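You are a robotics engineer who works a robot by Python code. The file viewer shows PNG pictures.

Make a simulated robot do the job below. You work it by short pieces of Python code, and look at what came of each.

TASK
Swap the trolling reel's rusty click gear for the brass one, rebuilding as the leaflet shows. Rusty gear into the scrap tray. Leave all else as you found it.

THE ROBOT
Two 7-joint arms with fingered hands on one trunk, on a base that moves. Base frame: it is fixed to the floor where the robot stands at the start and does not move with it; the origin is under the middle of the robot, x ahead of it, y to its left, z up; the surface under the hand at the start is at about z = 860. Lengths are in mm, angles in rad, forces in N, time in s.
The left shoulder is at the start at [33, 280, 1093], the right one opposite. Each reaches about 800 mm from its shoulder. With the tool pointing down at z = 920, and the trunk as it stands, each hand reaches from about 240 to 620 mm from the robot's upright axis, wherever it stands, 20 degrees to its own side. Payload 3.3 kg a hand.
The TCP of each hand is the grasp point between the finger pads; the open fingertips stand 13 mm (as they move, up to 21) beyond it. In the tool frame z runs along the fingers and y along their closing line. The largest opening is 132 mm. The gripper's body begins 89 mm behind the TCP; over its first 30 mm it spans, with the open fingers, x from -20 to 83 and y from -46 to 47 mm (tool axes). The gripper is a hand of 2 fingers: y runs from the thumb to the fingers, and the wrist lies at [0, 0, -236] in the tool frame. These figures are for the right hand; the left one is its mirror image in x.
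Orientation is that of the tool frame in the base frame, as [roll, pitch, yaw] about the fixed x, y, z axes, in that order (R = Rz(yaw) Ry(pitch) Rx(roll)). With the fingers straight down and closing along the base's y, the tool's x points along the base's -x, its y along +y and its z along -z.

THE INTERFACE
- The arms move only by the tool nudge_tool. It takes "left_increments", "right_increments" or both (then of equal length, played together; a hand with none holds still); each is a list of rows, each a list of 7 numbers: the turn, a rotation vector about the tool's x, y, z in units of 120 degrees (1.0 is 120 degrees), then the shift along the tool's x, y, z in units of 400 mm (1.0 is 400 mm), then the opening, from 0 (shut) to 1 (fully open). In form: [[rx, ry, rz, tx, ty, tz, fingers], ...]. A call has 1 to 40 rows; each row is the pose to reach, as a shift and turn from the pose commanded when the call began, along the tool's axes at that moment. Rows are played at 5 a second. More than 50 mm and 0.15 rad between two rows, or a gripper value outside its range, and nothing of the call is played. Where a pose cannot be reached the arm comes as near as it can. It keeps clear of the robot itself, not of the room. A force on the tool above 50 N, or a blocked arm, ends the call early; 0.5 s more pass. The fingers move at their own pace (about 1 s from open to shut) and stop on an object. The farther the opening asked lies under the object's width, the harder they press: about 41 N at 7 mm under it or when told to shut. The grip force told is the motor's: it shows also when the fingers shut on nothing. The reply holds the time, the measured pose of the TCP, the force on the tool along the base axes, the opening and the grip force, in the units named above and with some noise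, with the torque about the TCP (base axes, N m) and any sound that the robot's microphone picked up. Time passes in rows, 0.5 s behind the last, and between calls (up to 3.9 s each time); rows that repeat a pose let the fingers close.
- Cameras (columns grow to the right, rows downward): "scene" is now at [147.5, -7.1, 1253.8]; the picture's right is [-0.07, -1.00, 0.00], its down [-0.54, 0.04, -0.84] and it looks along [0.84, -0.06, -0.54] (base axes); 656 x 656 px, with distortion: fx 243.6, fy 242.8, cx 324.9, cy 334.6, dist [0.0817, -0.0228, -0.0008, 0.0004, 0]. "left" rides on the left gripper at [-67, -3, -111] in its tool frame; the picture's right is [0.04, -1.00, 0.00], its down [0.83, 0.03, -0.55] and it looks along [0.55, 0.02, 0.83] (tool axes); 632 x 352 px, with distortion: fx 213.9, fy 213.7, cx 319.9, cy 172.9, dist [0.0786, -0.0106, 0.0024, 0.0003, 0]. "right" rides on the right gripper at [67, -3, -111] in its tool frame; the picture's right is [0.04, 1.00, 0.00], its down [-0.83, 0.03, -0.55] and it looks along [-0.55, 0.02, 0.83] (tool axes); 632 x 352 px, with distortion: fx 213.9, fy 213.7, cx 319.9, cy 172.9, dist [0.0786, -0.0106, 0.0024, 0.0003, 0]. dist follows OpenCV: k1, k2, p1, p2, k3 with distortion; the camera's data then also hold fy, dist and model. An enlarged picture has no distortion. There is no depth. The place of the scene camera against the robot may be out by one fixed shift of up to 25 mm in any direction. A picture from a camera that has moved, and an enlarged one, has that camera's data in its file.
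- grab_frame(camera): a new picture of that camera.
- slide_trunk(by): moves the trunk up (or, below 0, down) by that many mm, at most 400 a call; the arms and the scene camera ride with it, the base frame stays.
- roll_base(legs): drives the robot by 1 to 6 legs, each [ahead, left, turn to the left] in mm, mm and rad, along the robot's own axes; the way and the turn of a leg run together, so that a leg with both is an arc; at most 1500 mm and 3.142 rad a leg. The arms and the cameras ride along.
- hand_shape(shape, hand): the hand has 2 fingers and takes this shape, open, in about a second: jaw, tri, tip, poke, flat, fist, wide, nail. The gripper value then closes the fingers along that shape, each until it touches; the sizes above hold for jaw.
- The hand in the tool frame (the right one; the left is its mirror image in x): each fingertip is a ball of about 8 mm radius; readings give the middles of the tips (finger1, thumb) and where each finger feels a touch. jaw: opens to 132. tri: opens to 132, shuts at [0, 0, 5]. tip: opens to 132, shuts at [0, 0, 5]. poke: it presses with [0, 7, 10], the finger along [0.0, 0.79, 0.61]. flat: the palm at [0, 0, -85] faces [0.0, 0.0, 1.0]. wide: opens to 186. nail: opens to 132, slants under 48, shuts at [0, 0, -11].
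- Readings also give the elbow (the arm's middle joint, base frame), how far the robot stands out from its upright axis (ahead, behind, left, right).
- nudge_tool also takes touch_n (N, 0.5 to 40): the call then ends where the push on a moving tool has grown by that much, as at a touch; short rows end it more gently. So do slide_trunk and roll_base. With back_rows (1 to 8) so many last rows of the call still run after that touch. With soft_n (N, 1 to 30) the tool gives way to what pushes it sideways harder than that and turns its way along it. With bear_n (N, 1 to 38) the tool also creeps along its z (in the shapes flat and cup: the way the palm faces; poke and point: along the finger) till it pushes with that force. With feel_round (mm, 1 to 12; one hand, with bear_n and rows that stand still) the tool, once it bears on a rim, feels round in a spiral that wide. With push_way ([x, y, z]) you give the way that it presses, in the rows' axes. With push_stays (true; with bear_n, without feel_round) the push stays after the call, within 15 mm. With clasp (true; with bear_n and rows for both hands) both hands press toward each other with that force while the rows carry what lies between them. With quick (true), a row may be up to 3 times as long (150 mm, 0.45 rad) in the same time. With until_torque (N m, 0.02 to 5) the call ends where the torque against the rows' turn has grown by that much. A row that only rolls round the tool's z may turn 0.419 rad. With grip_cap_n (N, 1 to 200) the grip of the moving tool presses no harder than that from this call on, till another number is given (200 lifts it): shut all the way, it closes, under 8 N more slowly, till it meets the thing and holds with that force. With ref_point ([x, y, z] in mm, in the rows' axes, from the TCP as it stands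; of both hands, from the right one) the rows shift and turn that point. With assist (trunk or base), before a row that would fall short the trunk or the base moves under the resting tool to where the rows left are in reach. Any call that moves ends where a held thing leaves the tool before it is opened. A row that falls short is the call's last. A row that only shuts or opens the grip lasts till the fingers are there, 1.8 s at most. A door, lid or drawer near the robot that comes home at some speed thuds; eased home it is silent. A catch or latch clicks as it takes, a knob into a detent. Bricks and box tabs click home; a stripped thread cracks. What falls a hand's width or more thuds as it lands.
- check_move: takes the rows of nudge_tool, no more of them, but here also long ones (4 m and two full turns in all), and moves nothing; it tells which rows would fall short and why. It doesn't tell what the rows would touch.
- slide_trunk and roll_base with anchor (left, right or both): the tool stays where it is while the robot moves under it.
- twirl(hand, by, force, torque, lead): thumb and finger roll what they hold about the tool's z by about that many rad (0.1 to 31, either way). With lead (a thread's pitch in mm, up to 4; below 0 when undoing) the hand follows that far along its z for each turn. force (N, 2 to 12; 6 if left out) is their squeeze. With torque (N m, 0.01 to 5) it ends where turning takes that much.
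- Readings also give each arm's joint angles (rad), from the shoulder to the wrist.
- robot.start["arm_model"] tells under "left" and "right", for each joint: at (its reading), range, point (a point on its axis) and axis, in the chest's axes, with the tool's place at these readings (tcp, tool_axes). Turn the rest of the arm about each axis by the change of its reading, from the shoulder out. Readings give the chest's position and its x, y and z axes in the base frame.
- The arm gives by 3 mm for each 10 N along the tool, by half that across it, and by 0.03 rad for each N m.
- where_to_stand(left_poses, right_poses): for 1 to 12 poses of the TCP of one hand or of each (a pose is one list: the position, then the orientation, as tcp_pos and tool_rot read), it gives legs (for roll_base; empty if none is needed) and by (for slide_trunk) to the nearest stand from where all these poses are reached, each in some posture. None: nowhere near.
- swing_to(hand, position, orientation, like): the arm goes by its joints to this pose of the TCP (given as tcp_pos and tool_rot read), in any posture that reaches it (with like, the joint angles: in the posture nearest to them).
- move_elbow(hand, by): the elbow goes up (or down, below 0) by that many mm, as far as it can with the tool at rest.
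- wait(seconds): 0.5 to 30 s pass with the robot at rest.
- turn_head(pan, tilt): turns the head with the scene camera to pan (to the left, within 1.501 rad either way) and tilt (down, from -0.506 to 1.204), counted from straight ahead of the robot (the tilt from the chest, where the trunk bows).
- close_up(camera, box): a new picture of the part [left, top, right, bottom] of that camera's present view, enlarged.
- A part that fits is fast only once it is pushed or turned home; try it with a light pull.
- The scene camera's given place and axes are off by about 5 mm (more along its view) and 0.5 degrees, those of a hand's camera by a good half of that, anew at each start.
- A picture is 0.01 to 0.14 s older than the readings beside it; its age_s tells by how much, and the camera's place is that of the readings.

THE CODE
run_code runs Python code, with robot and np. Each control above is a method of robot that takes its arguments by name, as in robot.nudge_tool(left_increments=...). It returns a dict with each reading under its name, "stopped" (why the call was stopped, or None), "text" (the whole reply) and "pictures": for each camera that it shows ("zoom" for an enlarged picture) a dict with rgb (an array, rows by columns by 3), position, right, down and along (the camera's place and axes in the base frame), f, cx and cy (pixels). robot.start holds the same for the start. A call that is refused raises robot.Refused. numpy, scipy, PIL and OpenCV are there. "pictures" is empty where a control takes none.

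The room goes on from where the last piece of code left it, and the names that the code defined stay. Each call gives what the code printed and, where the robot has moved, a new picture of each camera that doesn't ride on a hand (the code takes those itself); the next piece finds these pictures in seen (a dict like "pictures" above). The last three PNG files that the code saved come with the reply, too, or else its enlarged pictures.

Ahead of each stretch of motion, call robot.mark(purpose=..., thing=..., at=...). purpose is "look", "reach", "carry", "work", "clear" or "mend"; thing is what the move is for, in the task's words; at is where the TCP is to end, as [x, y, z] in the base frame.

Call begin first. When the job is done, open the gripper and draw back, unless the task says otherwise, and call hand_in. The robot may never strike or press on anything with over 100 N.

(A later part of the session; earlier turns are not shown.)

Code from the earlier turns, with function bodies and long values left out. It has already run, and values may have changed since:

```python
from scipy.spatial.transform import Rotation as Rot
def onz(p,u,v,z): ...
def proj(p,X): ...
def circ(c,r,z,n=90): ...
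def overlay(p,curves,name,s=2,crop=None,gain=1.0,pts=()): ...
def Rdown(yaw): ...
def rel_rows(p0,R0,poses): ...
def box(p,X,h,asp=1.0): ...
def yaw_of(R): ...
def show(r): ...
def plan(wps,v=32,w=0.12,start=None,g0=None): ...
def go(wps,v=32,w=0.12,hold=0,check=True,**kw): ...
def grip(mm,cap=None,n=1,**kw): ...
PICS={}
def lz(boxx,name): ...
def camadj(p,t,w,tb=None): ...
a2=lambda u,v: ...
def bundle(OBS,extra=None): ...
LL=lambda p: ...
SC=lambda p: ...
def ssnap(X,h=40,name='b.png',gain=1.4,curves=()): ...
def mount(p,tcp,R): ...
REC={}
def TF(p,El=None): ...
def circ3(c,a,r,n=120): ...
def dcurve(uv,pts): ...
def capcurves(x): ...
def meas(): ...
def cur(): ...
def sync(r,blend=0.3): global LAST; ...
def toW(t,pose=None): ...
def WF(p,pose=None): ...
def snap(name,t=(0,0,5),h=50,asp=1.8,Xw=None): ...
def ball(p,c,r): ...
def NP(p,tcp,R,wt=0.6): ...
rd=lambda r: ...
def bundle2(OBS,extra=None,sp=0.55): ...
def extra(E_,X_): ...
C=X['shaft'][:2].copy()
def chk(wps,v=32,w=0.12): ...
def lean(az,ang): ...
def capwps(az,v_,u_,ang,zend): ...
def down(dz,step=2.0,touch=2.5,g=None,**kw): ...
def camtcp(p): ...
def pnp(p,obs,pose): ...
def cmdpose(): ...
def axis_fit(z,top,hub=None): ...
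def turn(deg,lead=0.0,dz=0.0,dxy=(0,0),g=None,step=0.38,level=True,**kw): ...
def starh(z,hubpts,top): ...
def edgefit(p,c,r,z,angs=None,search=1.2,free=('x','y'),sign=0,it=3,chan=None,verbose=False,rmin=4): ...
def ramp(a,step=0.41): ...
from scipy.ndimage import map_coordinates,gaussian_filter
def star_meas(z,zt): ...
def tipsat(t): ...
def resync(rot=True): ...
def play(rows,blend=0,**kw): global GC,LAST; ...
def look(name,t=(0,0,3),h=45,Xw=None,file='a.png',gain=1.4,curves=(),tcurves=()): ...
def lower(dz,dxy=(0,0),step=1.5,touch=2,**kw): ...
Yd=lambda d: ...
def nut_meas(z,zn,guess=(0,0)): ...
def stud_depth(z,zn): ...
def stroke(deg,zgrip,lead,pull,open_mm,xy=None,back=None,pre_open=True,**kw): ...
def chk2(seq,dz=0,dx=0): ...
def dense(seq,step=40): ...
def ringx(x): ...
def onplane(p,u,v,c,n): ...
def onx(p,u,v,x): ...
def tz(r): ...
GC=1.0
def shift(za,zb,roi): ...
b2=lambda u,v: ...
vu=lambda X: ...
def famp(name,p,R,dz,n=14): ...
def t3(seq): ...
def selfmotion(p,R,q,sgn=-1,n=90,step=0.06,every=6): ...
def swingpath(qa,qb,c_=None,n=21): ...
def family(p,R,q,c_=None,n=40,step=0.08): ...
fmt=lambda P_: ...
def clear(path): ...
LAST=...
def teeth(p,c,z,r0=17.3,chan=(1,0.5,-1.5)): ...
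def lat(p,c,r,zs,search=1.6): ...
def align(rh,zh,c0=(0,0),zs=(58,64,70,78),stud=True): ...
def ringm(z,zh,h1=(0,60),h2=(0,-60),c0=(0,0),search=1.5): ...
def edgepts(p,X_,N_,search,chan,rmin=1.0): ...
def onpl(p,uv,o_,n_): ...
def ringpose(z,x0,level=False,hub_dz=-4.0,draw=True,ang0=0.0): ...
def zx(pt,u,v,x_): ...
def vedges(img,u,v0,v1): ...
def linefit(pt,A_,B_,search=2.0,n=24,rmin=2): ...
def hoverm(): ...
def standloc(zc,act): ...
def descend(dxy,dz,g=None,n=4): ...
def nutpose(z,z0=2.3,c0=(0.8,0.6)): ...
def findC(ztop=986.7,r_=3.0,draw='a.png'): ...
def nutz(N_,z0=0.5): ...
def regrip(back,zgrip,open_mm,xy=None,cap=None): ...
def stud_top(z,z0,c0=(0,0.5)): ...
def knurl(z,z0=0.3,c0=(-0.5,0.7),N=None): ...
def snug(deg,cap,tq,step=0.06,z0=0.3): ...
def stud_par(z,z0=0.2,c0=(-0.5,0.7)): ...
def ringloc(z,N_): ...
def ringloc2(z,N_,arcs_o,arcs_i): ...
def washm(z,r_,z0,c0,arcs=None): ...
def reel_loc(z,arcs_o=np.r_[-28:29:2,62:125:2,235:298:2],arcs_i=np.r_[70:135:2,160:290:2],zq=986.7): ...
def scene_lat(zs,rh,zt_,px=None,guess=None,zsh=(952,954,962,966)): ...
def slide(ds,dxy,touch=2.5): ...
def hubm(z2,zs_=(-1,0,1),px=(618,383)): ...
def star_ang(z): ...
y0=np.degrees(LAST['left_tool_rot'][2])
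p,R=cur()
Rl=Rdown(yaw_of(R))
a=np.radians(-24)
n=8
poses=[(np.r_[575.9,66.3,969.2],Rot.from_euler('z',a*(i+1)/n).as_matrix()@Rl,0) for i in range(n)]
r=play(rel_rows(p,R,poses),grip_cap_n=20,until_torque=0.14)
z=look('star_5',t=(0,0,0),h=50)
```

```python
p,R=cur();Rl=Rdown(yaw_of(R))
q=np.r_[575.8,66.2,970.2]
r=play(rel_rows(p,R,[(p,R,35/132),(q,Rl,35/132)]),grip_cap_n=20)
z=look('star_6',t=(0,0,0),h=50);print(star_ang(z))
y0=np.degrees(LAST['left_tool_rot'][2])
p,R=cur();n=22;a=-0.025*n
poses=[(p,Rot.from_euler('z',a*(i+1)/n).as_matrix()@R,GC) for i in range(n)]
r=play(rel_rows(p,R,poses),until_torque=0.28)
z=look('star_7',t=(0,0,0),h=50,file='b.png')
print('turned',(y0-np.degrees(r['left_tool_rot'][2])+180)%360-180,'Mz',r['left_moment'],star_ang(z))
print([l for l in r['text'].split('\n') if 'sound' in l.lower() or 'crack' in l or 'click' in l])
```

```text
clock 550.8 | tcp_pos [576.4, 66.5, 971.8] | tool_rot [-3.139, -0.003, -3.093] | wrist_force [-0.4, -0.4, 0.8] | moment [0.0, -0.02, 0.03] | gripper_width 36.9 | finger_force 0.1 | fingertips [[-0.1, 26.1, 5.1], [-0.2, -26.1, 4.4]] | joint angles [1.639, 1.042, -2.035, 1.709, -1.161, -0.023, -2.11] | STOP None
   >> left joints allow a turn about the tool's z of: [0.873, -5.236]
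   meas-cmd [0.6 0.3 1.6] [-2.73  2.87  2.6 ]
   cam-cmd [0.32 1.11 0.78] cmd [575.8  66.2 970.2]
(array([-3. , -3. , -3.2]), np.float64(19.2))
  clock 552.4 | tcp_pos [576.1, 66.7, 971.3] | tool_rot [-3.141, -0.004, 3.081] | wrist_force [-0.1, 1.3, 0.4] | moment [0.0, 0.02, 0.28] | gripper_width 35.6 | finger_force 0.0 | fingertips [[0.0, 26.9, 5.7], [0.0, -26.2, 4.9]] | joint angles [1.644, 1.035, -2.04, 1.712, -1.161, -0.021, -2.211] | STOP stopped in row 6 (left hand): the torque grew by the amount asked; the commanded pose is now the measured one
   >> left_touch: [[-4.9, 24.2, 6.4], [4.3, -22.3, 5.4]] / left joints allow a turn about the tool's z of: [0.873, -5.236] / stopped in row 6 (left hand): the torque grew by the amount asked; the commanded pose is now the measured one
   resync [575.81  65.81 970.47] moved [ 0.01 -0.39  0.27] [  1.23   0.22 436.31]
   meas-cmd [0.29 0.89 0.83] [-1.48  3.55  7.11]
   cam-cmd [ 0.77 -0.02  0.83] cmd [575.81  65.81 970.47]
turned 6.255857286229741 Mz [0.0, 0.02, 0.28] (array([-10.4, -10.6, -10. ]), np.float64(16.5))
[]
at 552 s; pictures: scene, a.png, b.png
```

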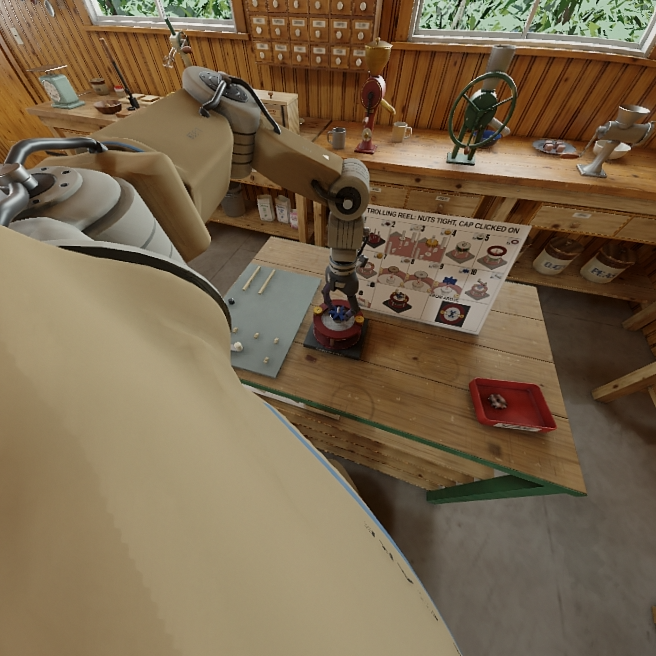

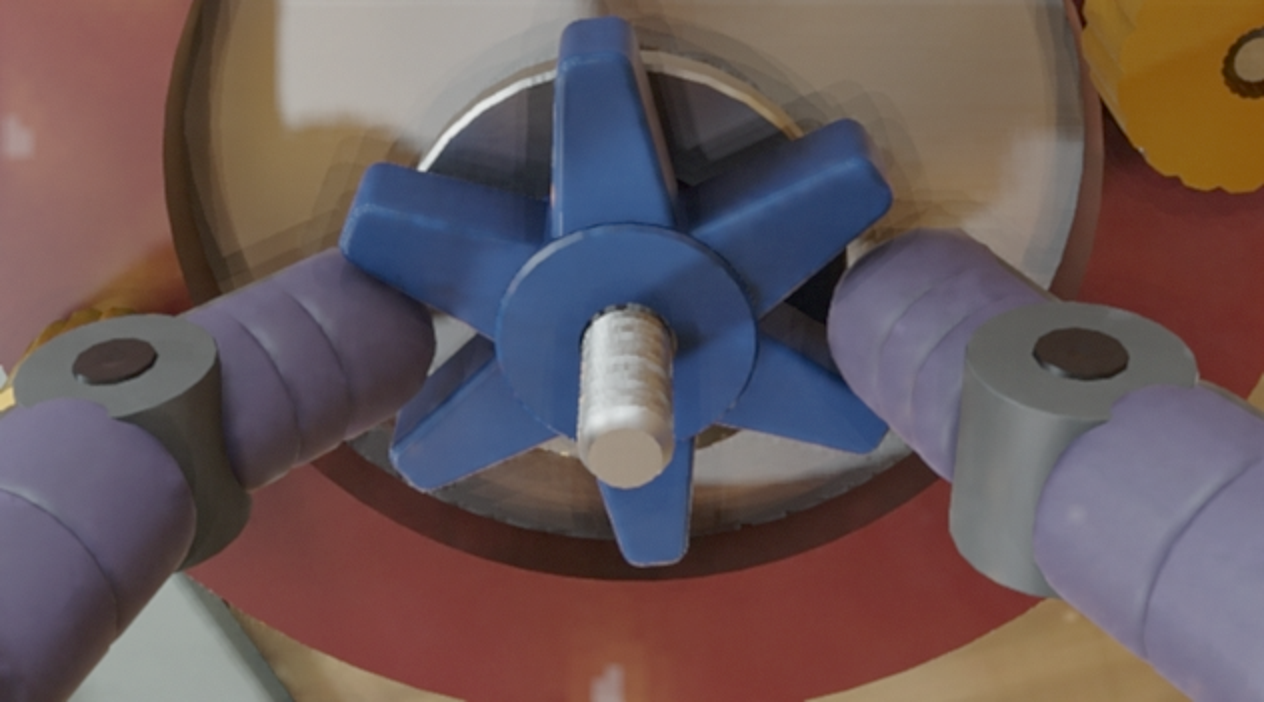

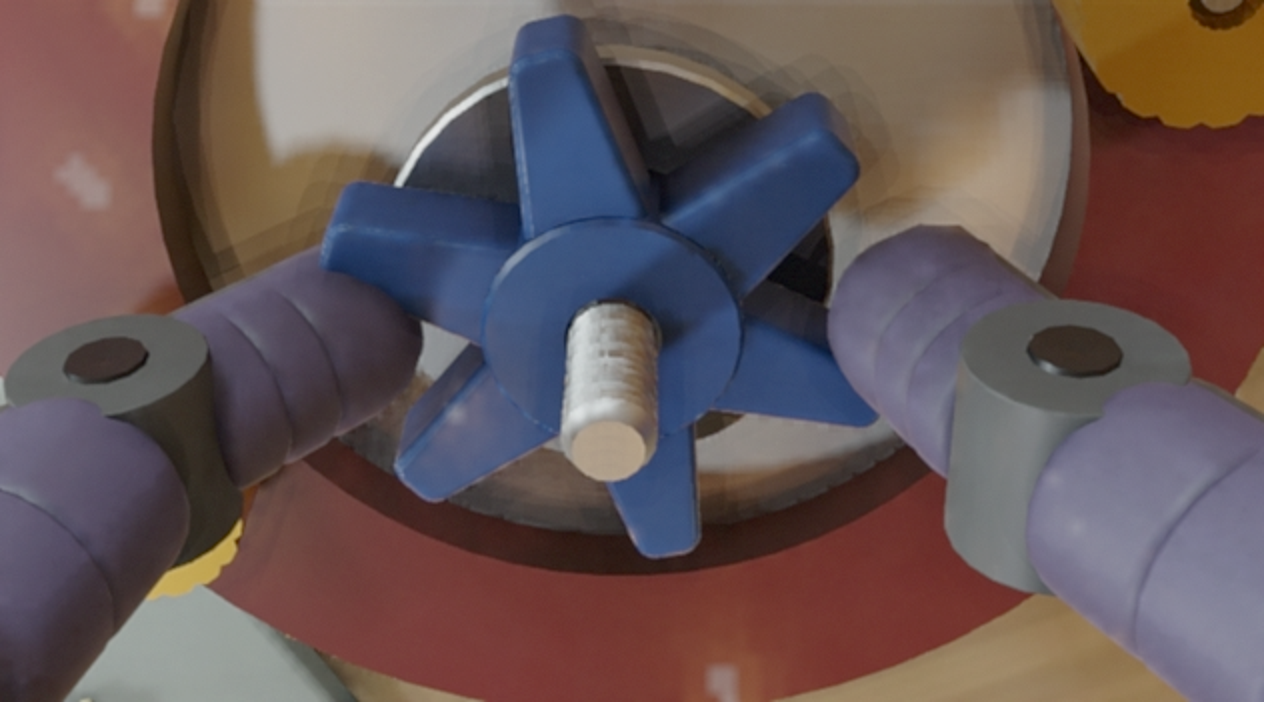

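```python
p,R=cur()
robot.mark(purpose='clear',thing='blue star nut',at=[p[0],p[1],1008])
R1=Rot.from_euler('z',0.14).as_matrix()@Rdown(yaw_of(R))
r=play(rel_rows(p,R,[(p+[0,0,1],R1,44/132)]))
p,R=cur()
ph,Rh=REC['handle_mat']
robot.mark(purpose='reach',thing='handle',at=list(ph))
wps=[(np.r_[p[:2],1010],R,50,12),(np.r_[ph[:2]*0.85+p[:2]*0.15,985],Rh,108,40),(np.r_[ph[:2],916],Rh,108,0)]
if chk(wps,w=0.14): r=go(wps,w=0.14)
z=look('hd_h',Xw=np.r_[ph[:2],885],h=75)
zs=ssnap(np.r_[C,965],h=30)
```

```text
clock 553.2 | tcp_pos [576.5, 66.6, 971.6] | tool_rot [3.14, -0.002, -3.073] | wrist_force [0.5, 0.5, -0.5] | moment [-0.04, -0.02, 0.02] | gripper_width 44.1 | finger_force 0.0 | fingertips [[0.5, 29.2, 5.5], [0.3, -31.3, 5.4]] | joint angles [1.632, 1.038, -2.021, 1.712, -1.171, -0.028, -2.082] | STOP None
   >> left joints allow a turn about the tool's z of: [0.873, -5.061]
   meas-cmd [0.69 0.79 0.13] [ 1.45  2.11 -3.71]
14 every row is in reach
  clock 556.4 | tcp_pos [329.3, 287.9, 917.3] | tool_rot [-3.139, -0.004, -2.711] | wrist_force [-0.6, -0.1, -0.1] | moment [0.01, 0.03, -0.01] | gripper_width 107.4 | finger_force 0.0 | fingertips [[-0.1, 62.3, 4.3], [0.0, -62.8, 4.9]] | joint angles [1.614, 2.145, -2.244, 1.976, -0.979, -0.257, -2.623] | STOP None
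   >> left joints allow a turn about the tool's z of: [0.524, -5.76]
   meas-cmd [-0.7 -0.3  1.3] [-0.91 -0.42  1.  ]
   cam-cmd [-0.22  0.39  0.76] cmd [330.  288.2 916. ]
at 556 s; pictures: scene, a.png, b.png
```

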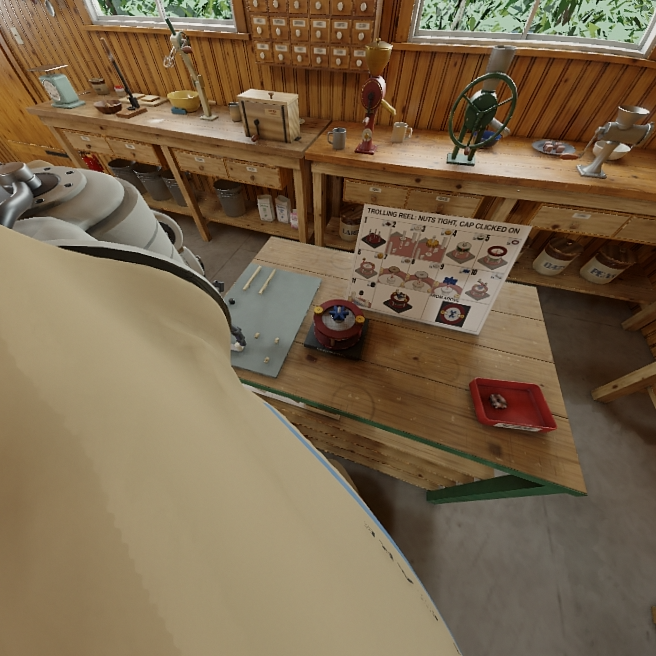

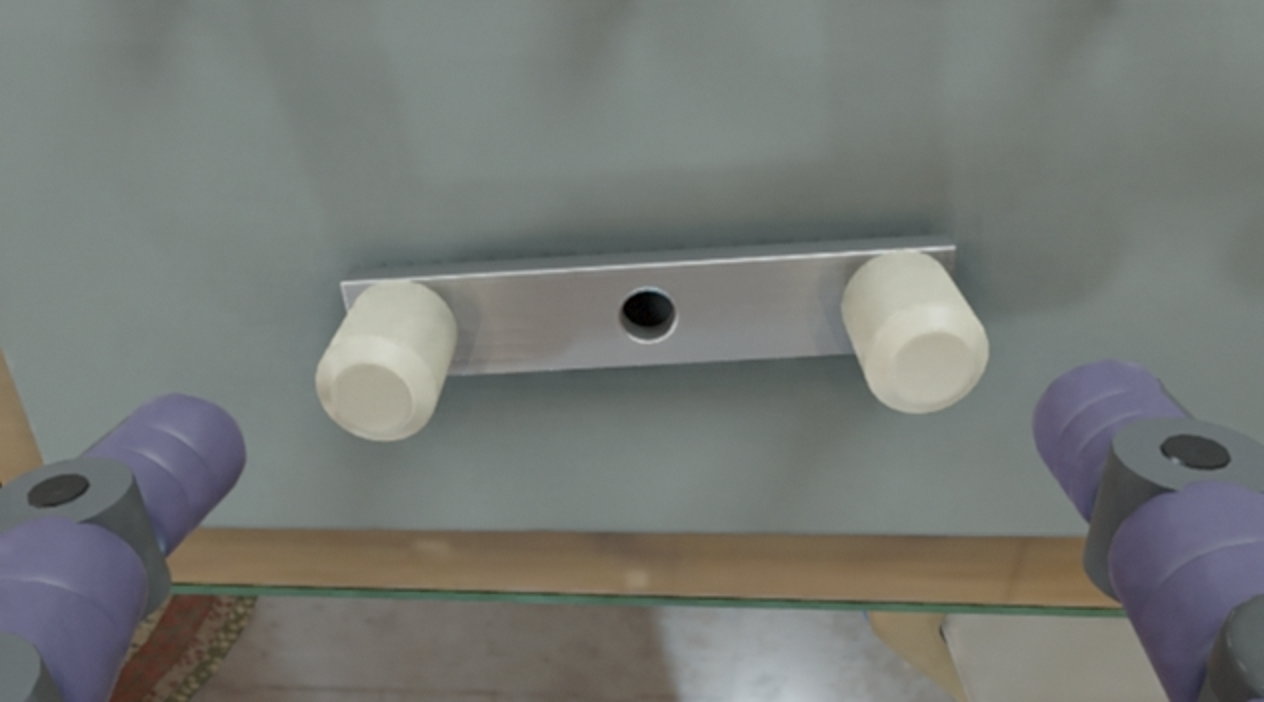

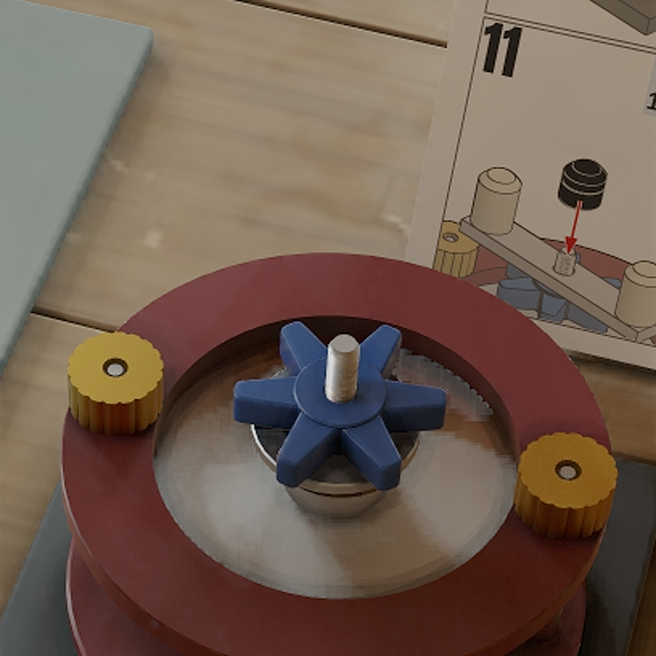

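```python
pt=TF(z)
for zb in (41,42,43):
    g=onz(pt,*a2(648,315),zb);h=edgefit(pt,g[:2],4.8,zb,search=1.0,free=('x','y','r'))
    zk=zb-25.4
    ks=[edgefit(pt,onz(pt,*a2(*uv),zk)[:2],6,zk,search=1.0,free=('x','y','r'),rmin=1)[0] for uv in((372,396),(932,367))]
    print(zb,h[0],ks,(ks[0]+ks[1])/2,np.linalg.norm((ks[0]-ks[1])[:2]),np.degrees(np.arctan2(*(ks[0]-ks[1])[:2])))
    cs=[onz(pt,*a2(*uv),zb) for uv in((342,283),(954,246))];print('   corners',cs)
print([k for k in PICS if k.startswith('h')])
for k in PICS:
    if k.startswith('h'): print(k,PICS[k].get('tcp'))
```

```text
41 [-1.45 -1.97  4.43 41.  ] [array([-1.37, 38.27,  5.66, 15.6 ]), array([ -2.98, -42.44,   5.77,  15.6 ])] [-2.17 -2.08  5.71 15.6 ] 80.7244211825828 1.146052278660995
   corners [array([-9.  , 47.41, 41.  ]), array([-11.37, -51.04,  41.  ])]
42 [-1.   -1.96  4.46 42.  ] [array([-0.83, 38.6 ,  5.71, 16.6 ]), array([ -2.46, -42.73,   5.81,  16.6 ])] [-1.65 -2.07  5.76 16.6 ] 81.34977924418352 1.1508010815156113
   corners [array([-8.6 , 47.74, 42.  ]), array([-10.99, -51.34,  42.  ])]
43 [-0.56 -1.95  4.48 43.  ] [array([-0.29, 38.93,  5.76, 17.6 ]), array([ -1.94, -43.03,   5.86,  17.6 ])] [-1.12 -2.05  5.81 17.6 ] 81.98061961670642 1.1549321554971308
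   corners [array([-8.21, 48.07, 43.  ]), array([-10.61, -51.65,  43.  ])]
['h_hover', 'h_pre', 'h_grip', 'h_mat', 'h_rel', 'hub_scene', 'h0', 'h1', 'h2', 'h3', 'h3b', 'h4', 'h4a', 'h5', 'h5a', 'h6', 'h6b', 'h7', 'h8', 'h8a', 'hd_h']
h_hover [ 576.39   65.01 1017.07]
h_pre [575.99  66.57 989.2 ]
h_grip [575.99  66.57 989.2 ]
h_mat [330.88 287.68 894.  ]
h_rel [329.9 287.6 890.4]
hub_scene None
h0 [577.81  66.55 948.82]
h1 [577.81  66.55 956.82]
h2 [577.81  66.55 956.82]
h3 [577.81  66.55 949.12]
h3b [577.81  66.55 949.12]
h4 [577.66  65.92 949.12]
h4a [577.66  65.92 949.12]
h5 [576.57  65.42 949.12]
h5a [576.57  65.42 949.12]
h6 [ 576.57   65.42 1001.12]
h6b [ 576.57   65.42 1001.12]
h7 [573.39 258.66 925.  ]
h8 [573.76 258.72 915.13]
h8a [573.76 258.72 915.13]
hd_h [330.  288.2 916. ]
at 556 s; pictures: none, as the robot has not moved
```

```python
overlay(TF(PICS['h_grip']),[],'a.png',gain=1.4);overlay(TF(PICS['h_mat']),[],'b.png',gain=1.4)
```

```text
at 556 s; pictures: a.png, b.png
```

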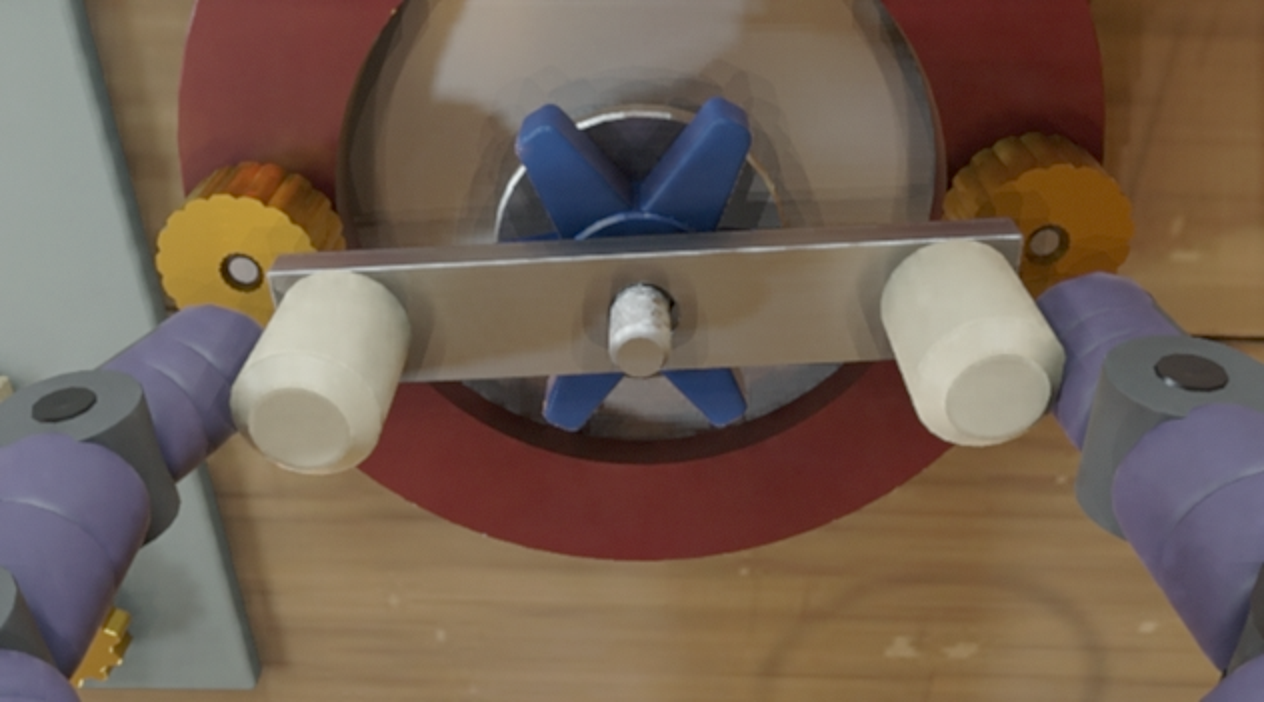

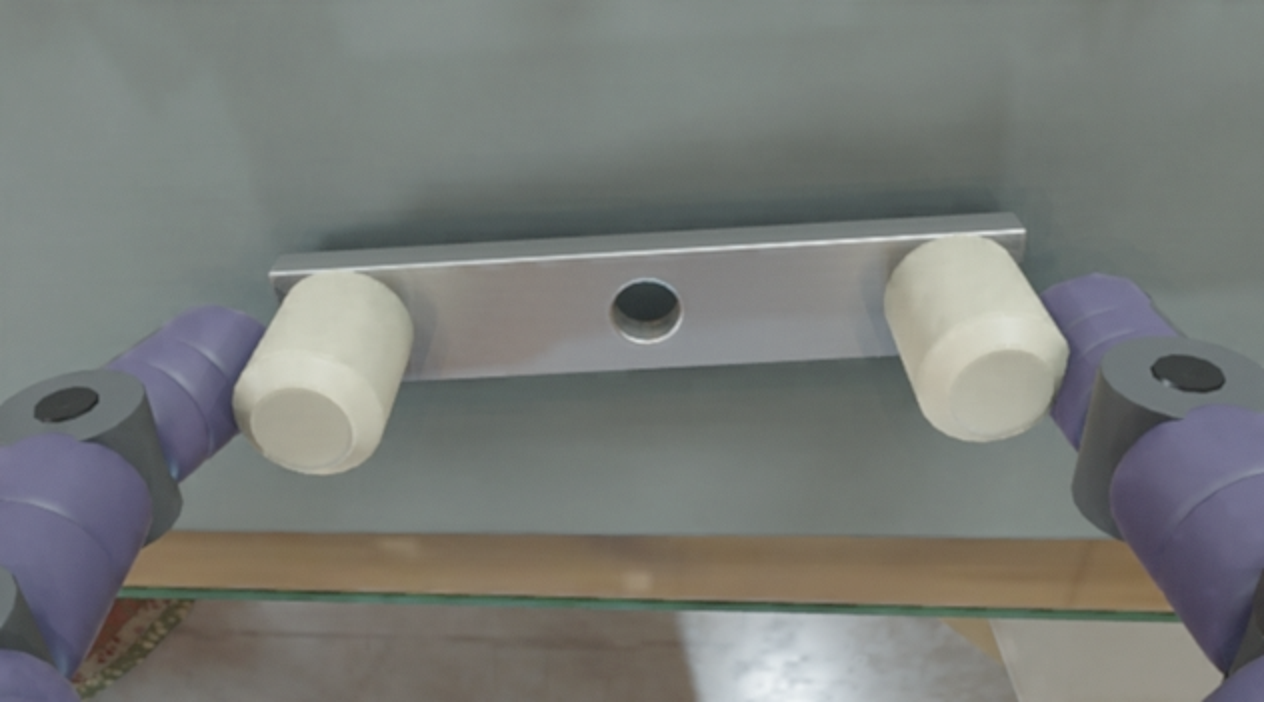

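```python
def handle_meas(q,uvs,zk):
    pt=TF(q);ks=[edgefit(pt,onz(pt,*a2(*uv),zk)[:2],5.8,zk,search=1.0,free=('x','y','r'),rmin=1)[0] for uv in uvs[:2]]
    uvp=[proj(pt,np.r_[k[:2],zk][None])[0] for k in ks]
    f=lambda zz:np.linalg.norm(onz(pt,*uvp[0],zz)-onz(pt,*uvp[1],zz))-81.7
    from scipy.optimize import brentq
    zz=brentq(f,-40,60);K=[onz(pt,*u,zz) for u in uvp];m=(K[0]+K[1])/2
    ang=np.degrees(np.arctan2(*(K[0]-K[1])[:2]))
    zb=zz+25.4;h=edgefit(pt,onz(pt,*a2(*uvs[2]),zb)[:2],4.5,zb,search=1.0,free=('x','y','r'))
    print('knob mid',m,'angle %.2f'%ang,'hole',h);return m,ang,h[0]
handle_meas(PICS['h_grip'],[(298,425),(997,395),(642,312)],-9)
handle_meas(PICS['h_mat'],[(300,428),(1002,390),(646,311)],-9)
handle_meas(PICS['hd_h'],[(372,396),(932,367),(648,315)],17)
```

```text
Traceback (most recent call last):
  File "code232", line 10, in <module>
    handle_meas(PICS['h_grip'],[(298,425),(997,395),(642,312)],-9)
    ~~~~~~~~~~~^^^^^^^^^^^^^^^^^^^^^^^^^^^^^^^^^^^^^^^^^^^^^^^^^^^
  File "code232", line 6, in handle_meas
    zz=brentq(f,-40,60);K=[onz(pt,*u,zz) for u in uvp];m=(K[0]+K[1])/2
  File "code232", line 4, in <lambda>
    f=lambda zz:np.linalg.norm(onz(pt,*uvp[0],zz)-onz(pt,*uvp[1],zz))-81.7
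                               ~~~^^^^^^^^^^^^^^^
TypeError: Value after * must be an iterable, not numpy.float64
at 556 s; pictures: none, as the robot has not moved
```

```python
def handle_meas(q,uvs,zk):
    pt=TF(q);ks=[edgefit(pt,onz(pt,*a2(*uv),zk)[:2],5.8,zk,search=1.0,free=('x','y','r'),rmin=1)[0] for uv in uvs[:2]]
    uvp=[np.ravel(proj(pt,np.r_[k[:2],zk][None])) for k in ks]
    f=lambda zz:np.linalg.norm(onz(pt,*uvp[0],zz)-onz(pt,*uvp[1],zz))-81.7
    from scipy.optimize import brentq
    zz=brentq(f,-40,60);K=[onz(pt,*u,zz) for u in uvp];m=(K[0]+K[1])/2
    ang=np.degrees(np.arctan2(*(K[0]-K[1])[:2]))
    zb=zz+25.4;h=edgefit(pt,onz(pt,*a2(*uvs[2]),zb)[:2],4.5,zb,search=1.0,free=('x','y','r'))
    print('knob mid',m,'angle %.2f'%ang,'hole',h);return m,ang,h[0]
handle_meas(PICS['h_grip'],[(298,425),(997,395),(642,312)],-9)
handle_meas(PICS['h_mat'],[(300,428),(1002,390),(646,311)],-9)
handle_meas(PICS['hd_h'],[(372,396),(932,367),(648,315)],17)
```

```text
knob mid [ 0.11 -1.22 -9.27] angle 0.89 hole (array([ 0.44, -0.7 ,  3.96, 16.13]), 0.029, 83)
knob mid [-0.2  -1.54 -9.41] angle 1.59 hole (array([ 0.15, -1.48,  4.53, 15.99]), 0.029, 90)
knob mid [-1.35 -2.06 17.14] angle 1.16 hole (array([-0.76, -1.95,  4.47, 42.54]), 0.016, 90)
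at 556 s; pictures: none, as the robot has not moved
```

```python
p,R=cur();Rn=Rot.from_euler('z',np.radians(0.8)).as_matrix()@R
fr=(0.2,0.5,0.78,0.94,1)
r=play(rel_rows(p,R,[(p+R@np.r_[np.array([-1.7,-1.3])*min(1,(i+1)/2),26.2*f],Rn,GC) for i,f in enumerate(fr)]))
z=look('hd_g0',t=(0,0,5),h=65)
```

```text
clock 557.9 | tcp_pos [330.6, 288.5, 890.5] | tool_rot [-3.141, -0.005, -2.702] | wrist_force [0.6, -0.2, -0.1] | moment [-0.01, -0.03, -0.02] | gripper_width 107.4 | finger_force 0.1 | fingertips [[-0.1, 62.3, 4.3], [0.0, -62.8, 4.9]] | joint angles [1.679, 2.091, -2.403, 1.897, -0.869, -0.267, -2.642] | STOP None
   >> left joints allow a turn about the tool's z of: [0.349, -5.76]
   meas-cmd [-1.41  0.86  0.7 ] [ 0.48  1.33 -3.97]
   cam-cmd [-2.9   0.57  0.61] cmd [332.01 287.64 889.8 ]
at 558 s; pictures: scene, a.png
```

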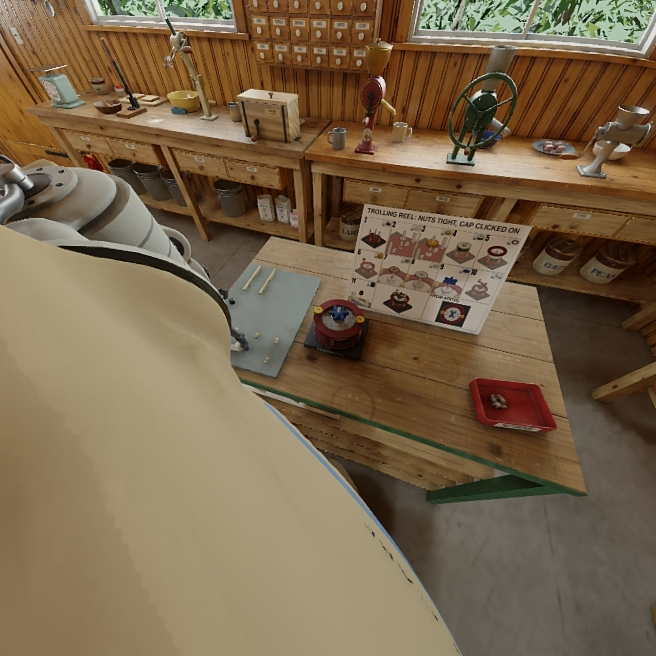

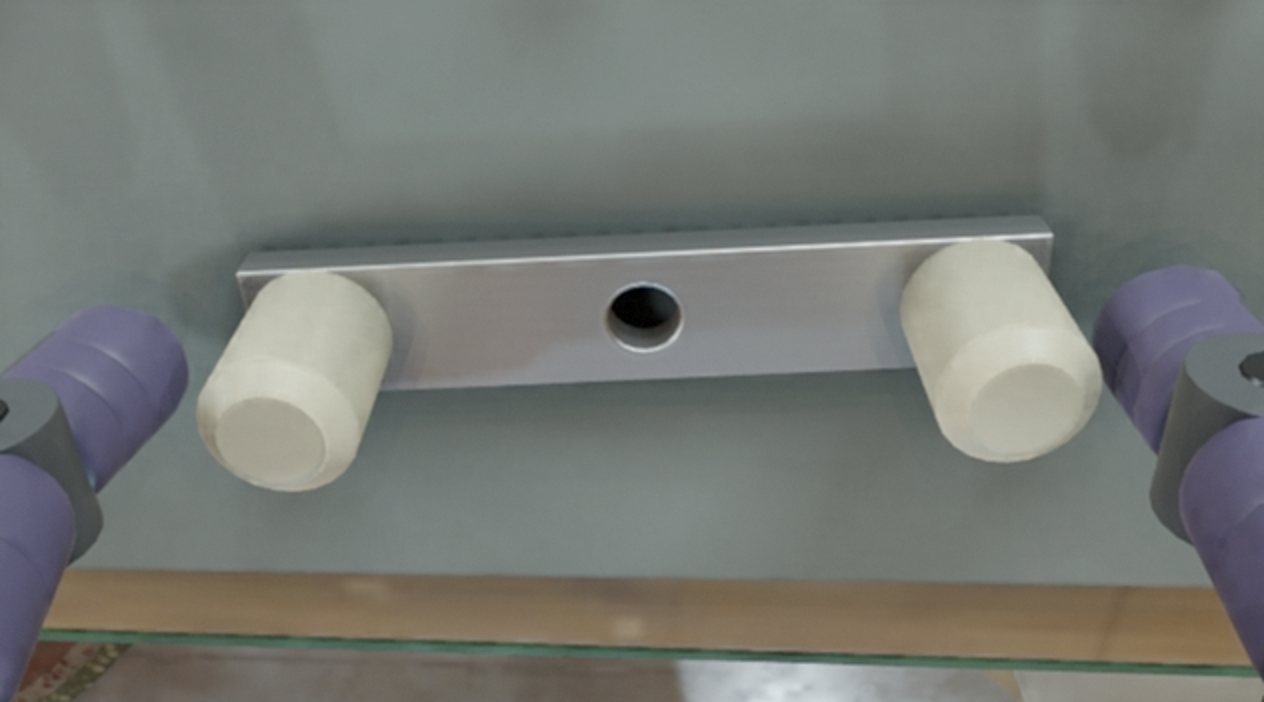

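```python
m,ang,h=handle_meas(z,[(270,440),(1026,408),(644,317)],-9)
if abs(m[0])<1.2 and abs(ang)<1.2:
    d=[float(np.clip(m[0]-0.2,-1,1))/400,-0.6/400,0]
    r=play([[0,0,0,*d,0]]*3,grip_cap_n=8)
    z=look('hd_g1',t=(0,0,5),h=65)
    m,ang,h=handle_meas(z,[(270,440),(1026,408),(644,317)],-9)
```

```text
knob mid [  0.47  -1.1  -10.38] angle 0.92 hole (array([ 0.92, -1.02,  4.53, 15.02]), 0.032, 90)
  clock 559.3 | tcp_pos [332.1, 287.7, 889.6] | tool_rot [-3.141, -0.005, -2.702] | wrist_force [0.1, -0.1, 0.2] | moment [-0.02, -0.02, 0.0] | gripper_width 93.4 | finger_force 8.2 | fingertips [[0.2, 54.2, 5.4], [0.3, -57.6, 4.1]] | joint angles [1.679, 2.087, -2.403, 1.901, -0.871, -0.269, -2.637] | STOP None
   >> left_mean force: [0.23, 0.36, -0.23] / left_touch: [[1.2, 49.8, 4.9], [-0.8, -50.8, 4.0]] / left joints allow a turn about the tool's z of: [0.349, -5.76]
   meas-cmd [ 0.08  0.71 -0.2 ] [ 0.48  1.33 -3.97]
   cam-cmd [-0.71  0.47 -0.35] cmd [332.02 286.99 889.8 ]
knob mid [  0.36  -0.43 -10.18] angle 1.37 hole (array([ 0.96, -0.36,  4.53, 15.22]), 0.026, 90)
at 559 s; pictures: scene, a.png
```

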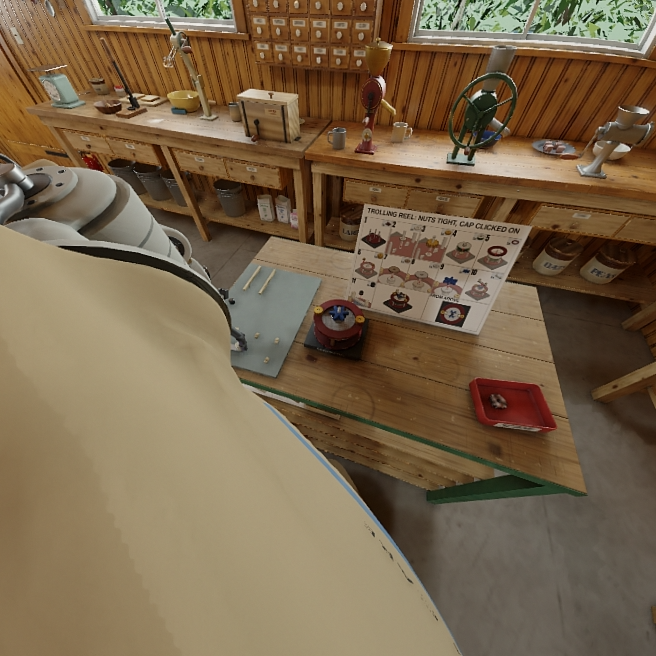

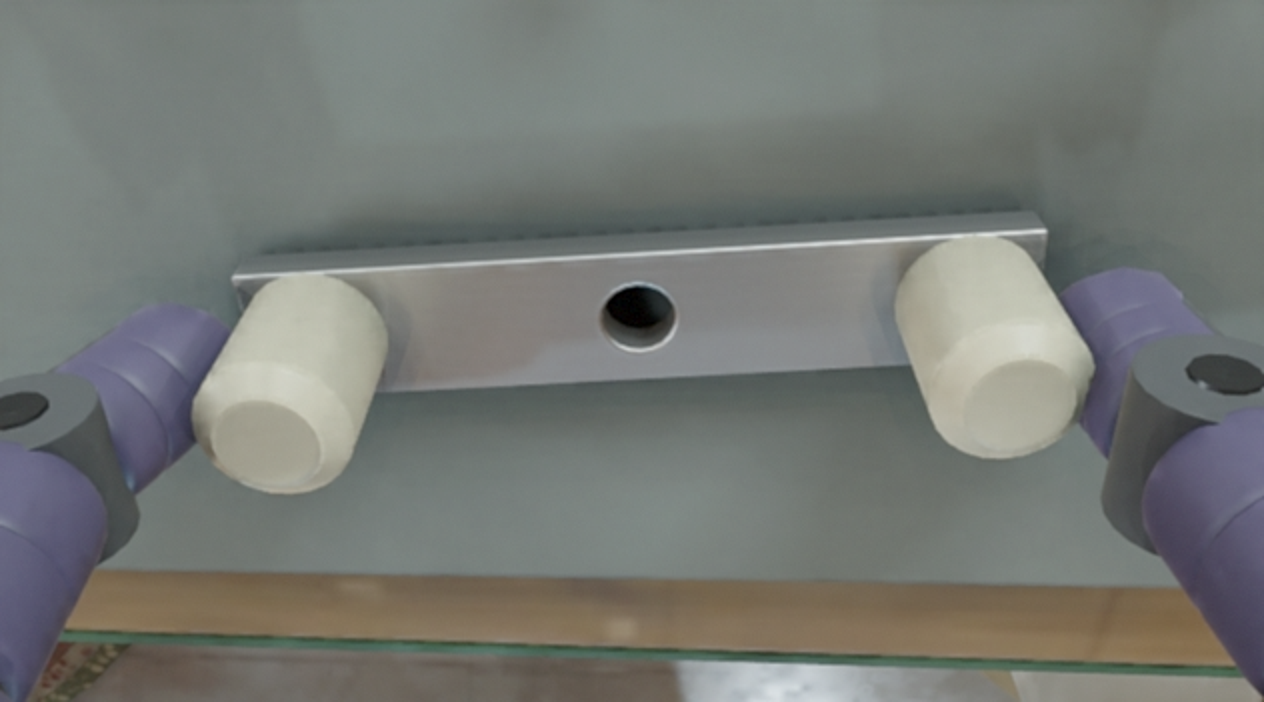

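```python
robot.mark(purpose='carry',thing='handle',at=[575.8,66.1,989.5])
p,R=cur();RH=Yd(-156.3)
tgt=np.r_[C,1012.0]-RH@np.r_[0.5,-0.9,0]
wps=[(p+[0,0,30],R,None,12),(np.r_[p[:2]*0.75+C*0.25,1015],RH,None,35),(np.r_[p[:2]*0.10+C*0.90,1023],RH,None,12),(tgt,RH,None,0)]
r=go(wps,grip_cap_n=7)
z=look('hd_c',t=(0,0,25),h=85)
z2=snap('hd_c2',t=(0,0,5),h=65);overlay(TF(z2),[],'b.png',gain=1.4)
zs=ssnap(np.r_[C,990],h=30,name='c.png')
m,ang,h=handle_meas(z2,[(266,444),(1020,405),(638,317)],-10)
st=reel_loc(z,arcs_o=np.r_[-28:29:2,120:240:2],arcs_i=np.r_[-40:41:2,130:230:2])
```

```text
clock 562.6 | tcp_pos [577.8, 67.6, 1010.7] | tool_rot [-3.138, -0.001, -2.728] | wrist_force [0.4, 1.1, -1.2] | moment [-0.04, 0.03, -0.03] | gripper_width 92.9 | finger_force 6.8 | fingertips [[0.2, 54.2, 5.4], [0.3, -57.6, 4.1]] | joint angles [1.489, 1.101, -1.627, 1.735, -1.443, -0.061, -1.768] | STOP None
   >> left_touch: [[1.1, 48.4, 5.5], [-0.5, -52.2, 3.4]] / left joints allow a turn about the tool's z of: [1.222, -4.712]
   meas-cmd [ 1.87  0.45 -1.3 ] [-3.69 -0.53 -0.05]
   cam-cmd [-0.01  1.02 -3.11] cmd [ 575.93   67.15 1012.  ]
knob mid [ 0.16 -1.4  -9.78] angle 1.74 hole (array([ 0.65, -1.33,  4.55, 15.62]), 0.022, 90)
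ring [ 1.81  0.54 66.47] readings [ 1.58 -0.96 65.3 ] med 0.03 -> axis at z=987 [ 1.85  0.39 24.27]
at 563 s; pictures: scene, b.png, c.png, a.png
```

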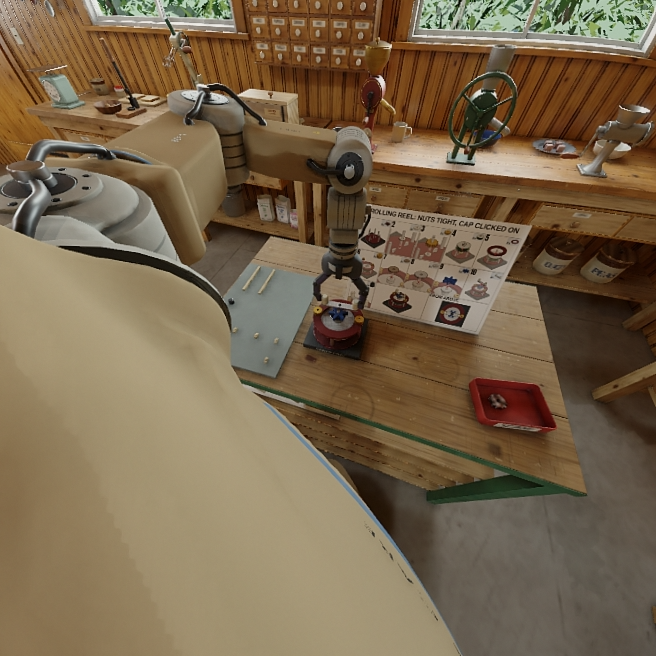

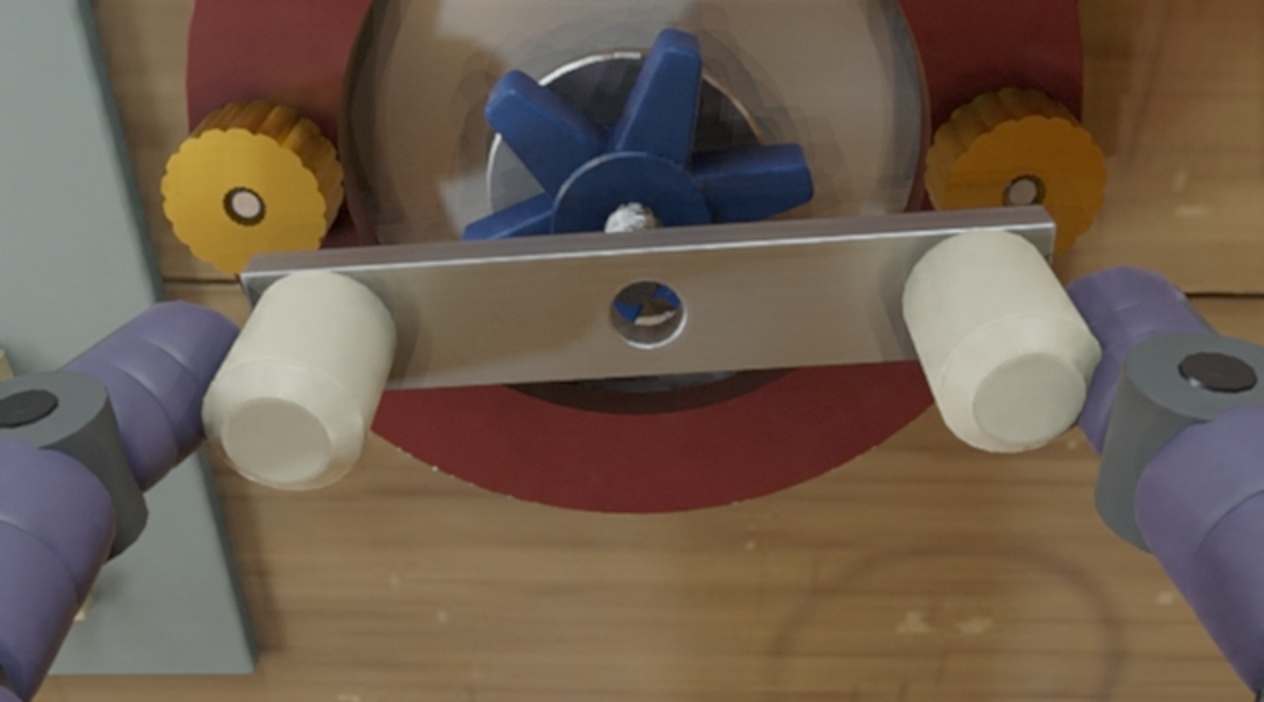

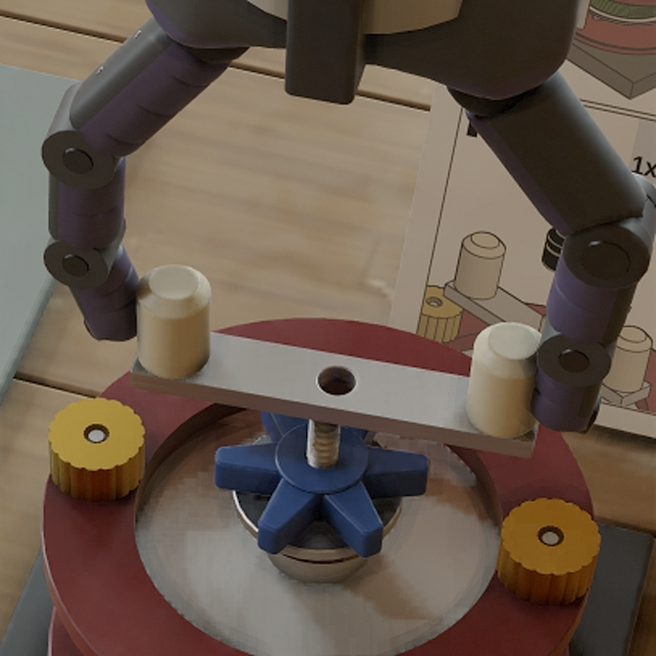

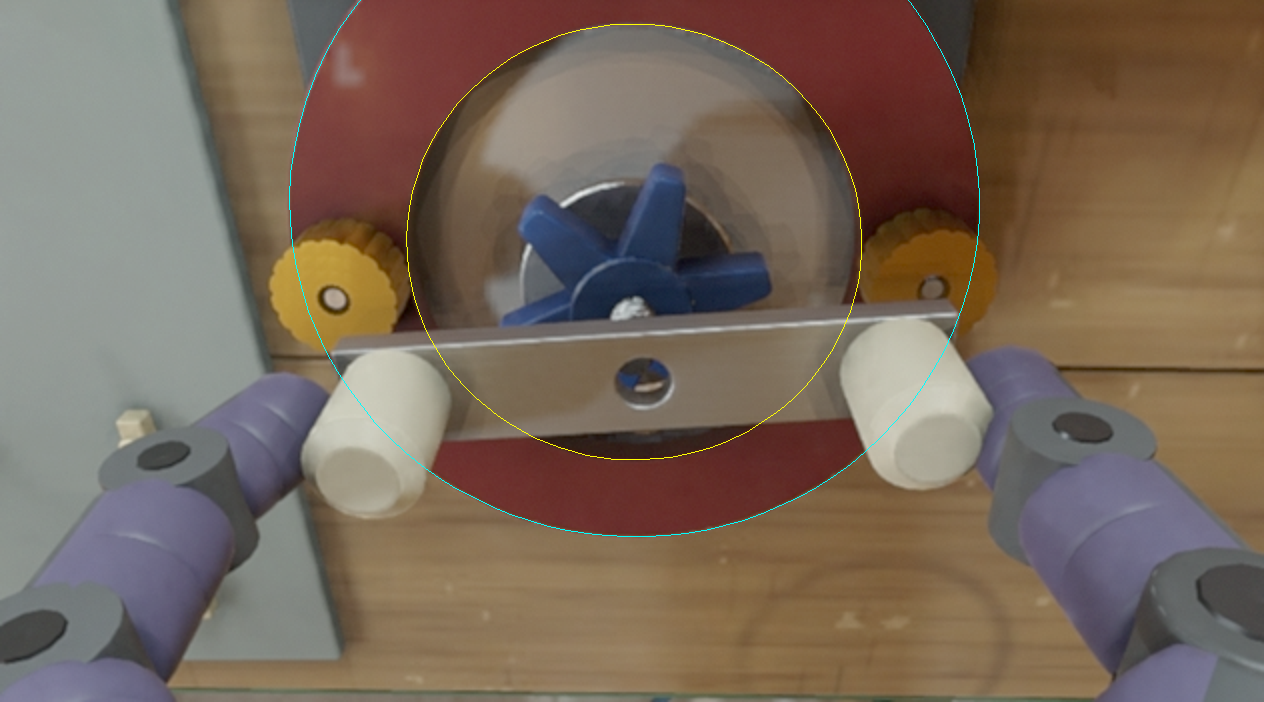

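```python
r=descend((1.2,1.7),1.3,n=3)
z=look('hd_c',t=(0,0,25),h=85)
z2=snap('hd_c2',t=(0,0,5),h=65)
m,ang,h=handle_meas(z2,[(276,440),(1027,397),(648,314)],-10)
st=reel_loc(z,arcs_o=np.r_[-28:29:2,120:240:2],arcs_i=np.r_[-40:41:2,130:230:2])
overlay(TF(z2),[circ(st[:2],3,st[2])],'a.png',gain=1.4)
zs=ssnap(np.r_[C,990],h=30,name='c.png')
g_=onz(SC(zs),330,385,994.0);print(g_)
nt,d=scene_lat(zs,4.5,994.0,guess=g_[:2],zsh=(970,972,974,976))
```

```text
clock 563.2 | tcp_pos [574.7, 68.6, 1009.9] | tool_rot [-3.136, 0.001, -2.728] | wrist_force [-0.1, -0.2, -1.2] | moment [-0.03, 0.01, 0.0] | gripper_width 92.9 | finger_force 7.4 | fingertips [[0.2, 54.2, 5.4], [0.3, -57.6, 4.1]] | joint angles [1.485, 1.108, -1.627, 1.751, -1.438, -0.065, -1.761] | STOP None
   >> left_touch: [[1.2, 48.2, 5.4], [-0.6, -51.7, 2.8]] / left joints allow a turn about the tool's z of: [1.222, -4.712]
   meas-cmd [ 0.55  0.37 -0.8 ] [-4.72 -3.16 -0.05]
   cam-cmd [ 0.05 -0.54 -1.31] cmd [ 574.15   68.23 1010.7 ]
knob mid [ 0.17 -1.42 -9.7 ] angle 1.70 hole (array([ 0.67, -1.37,  4.55, 15.7 ]), 0.021, 90)
ring [-0.   -1.33 65.27] readings [-0.39 -2.04 65.16] med 0.029 -> axis at z=987 [-0.05 -1.56 23.07]
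[577.01  66.7  994.  ]
scene: shaft [0.3  0.27 0.3  0.25] hole [0.3  0.79] 0.058 need along [0.17 0.99] = -0.2
at 563 s; pictures: scene, a.png, c.png
```

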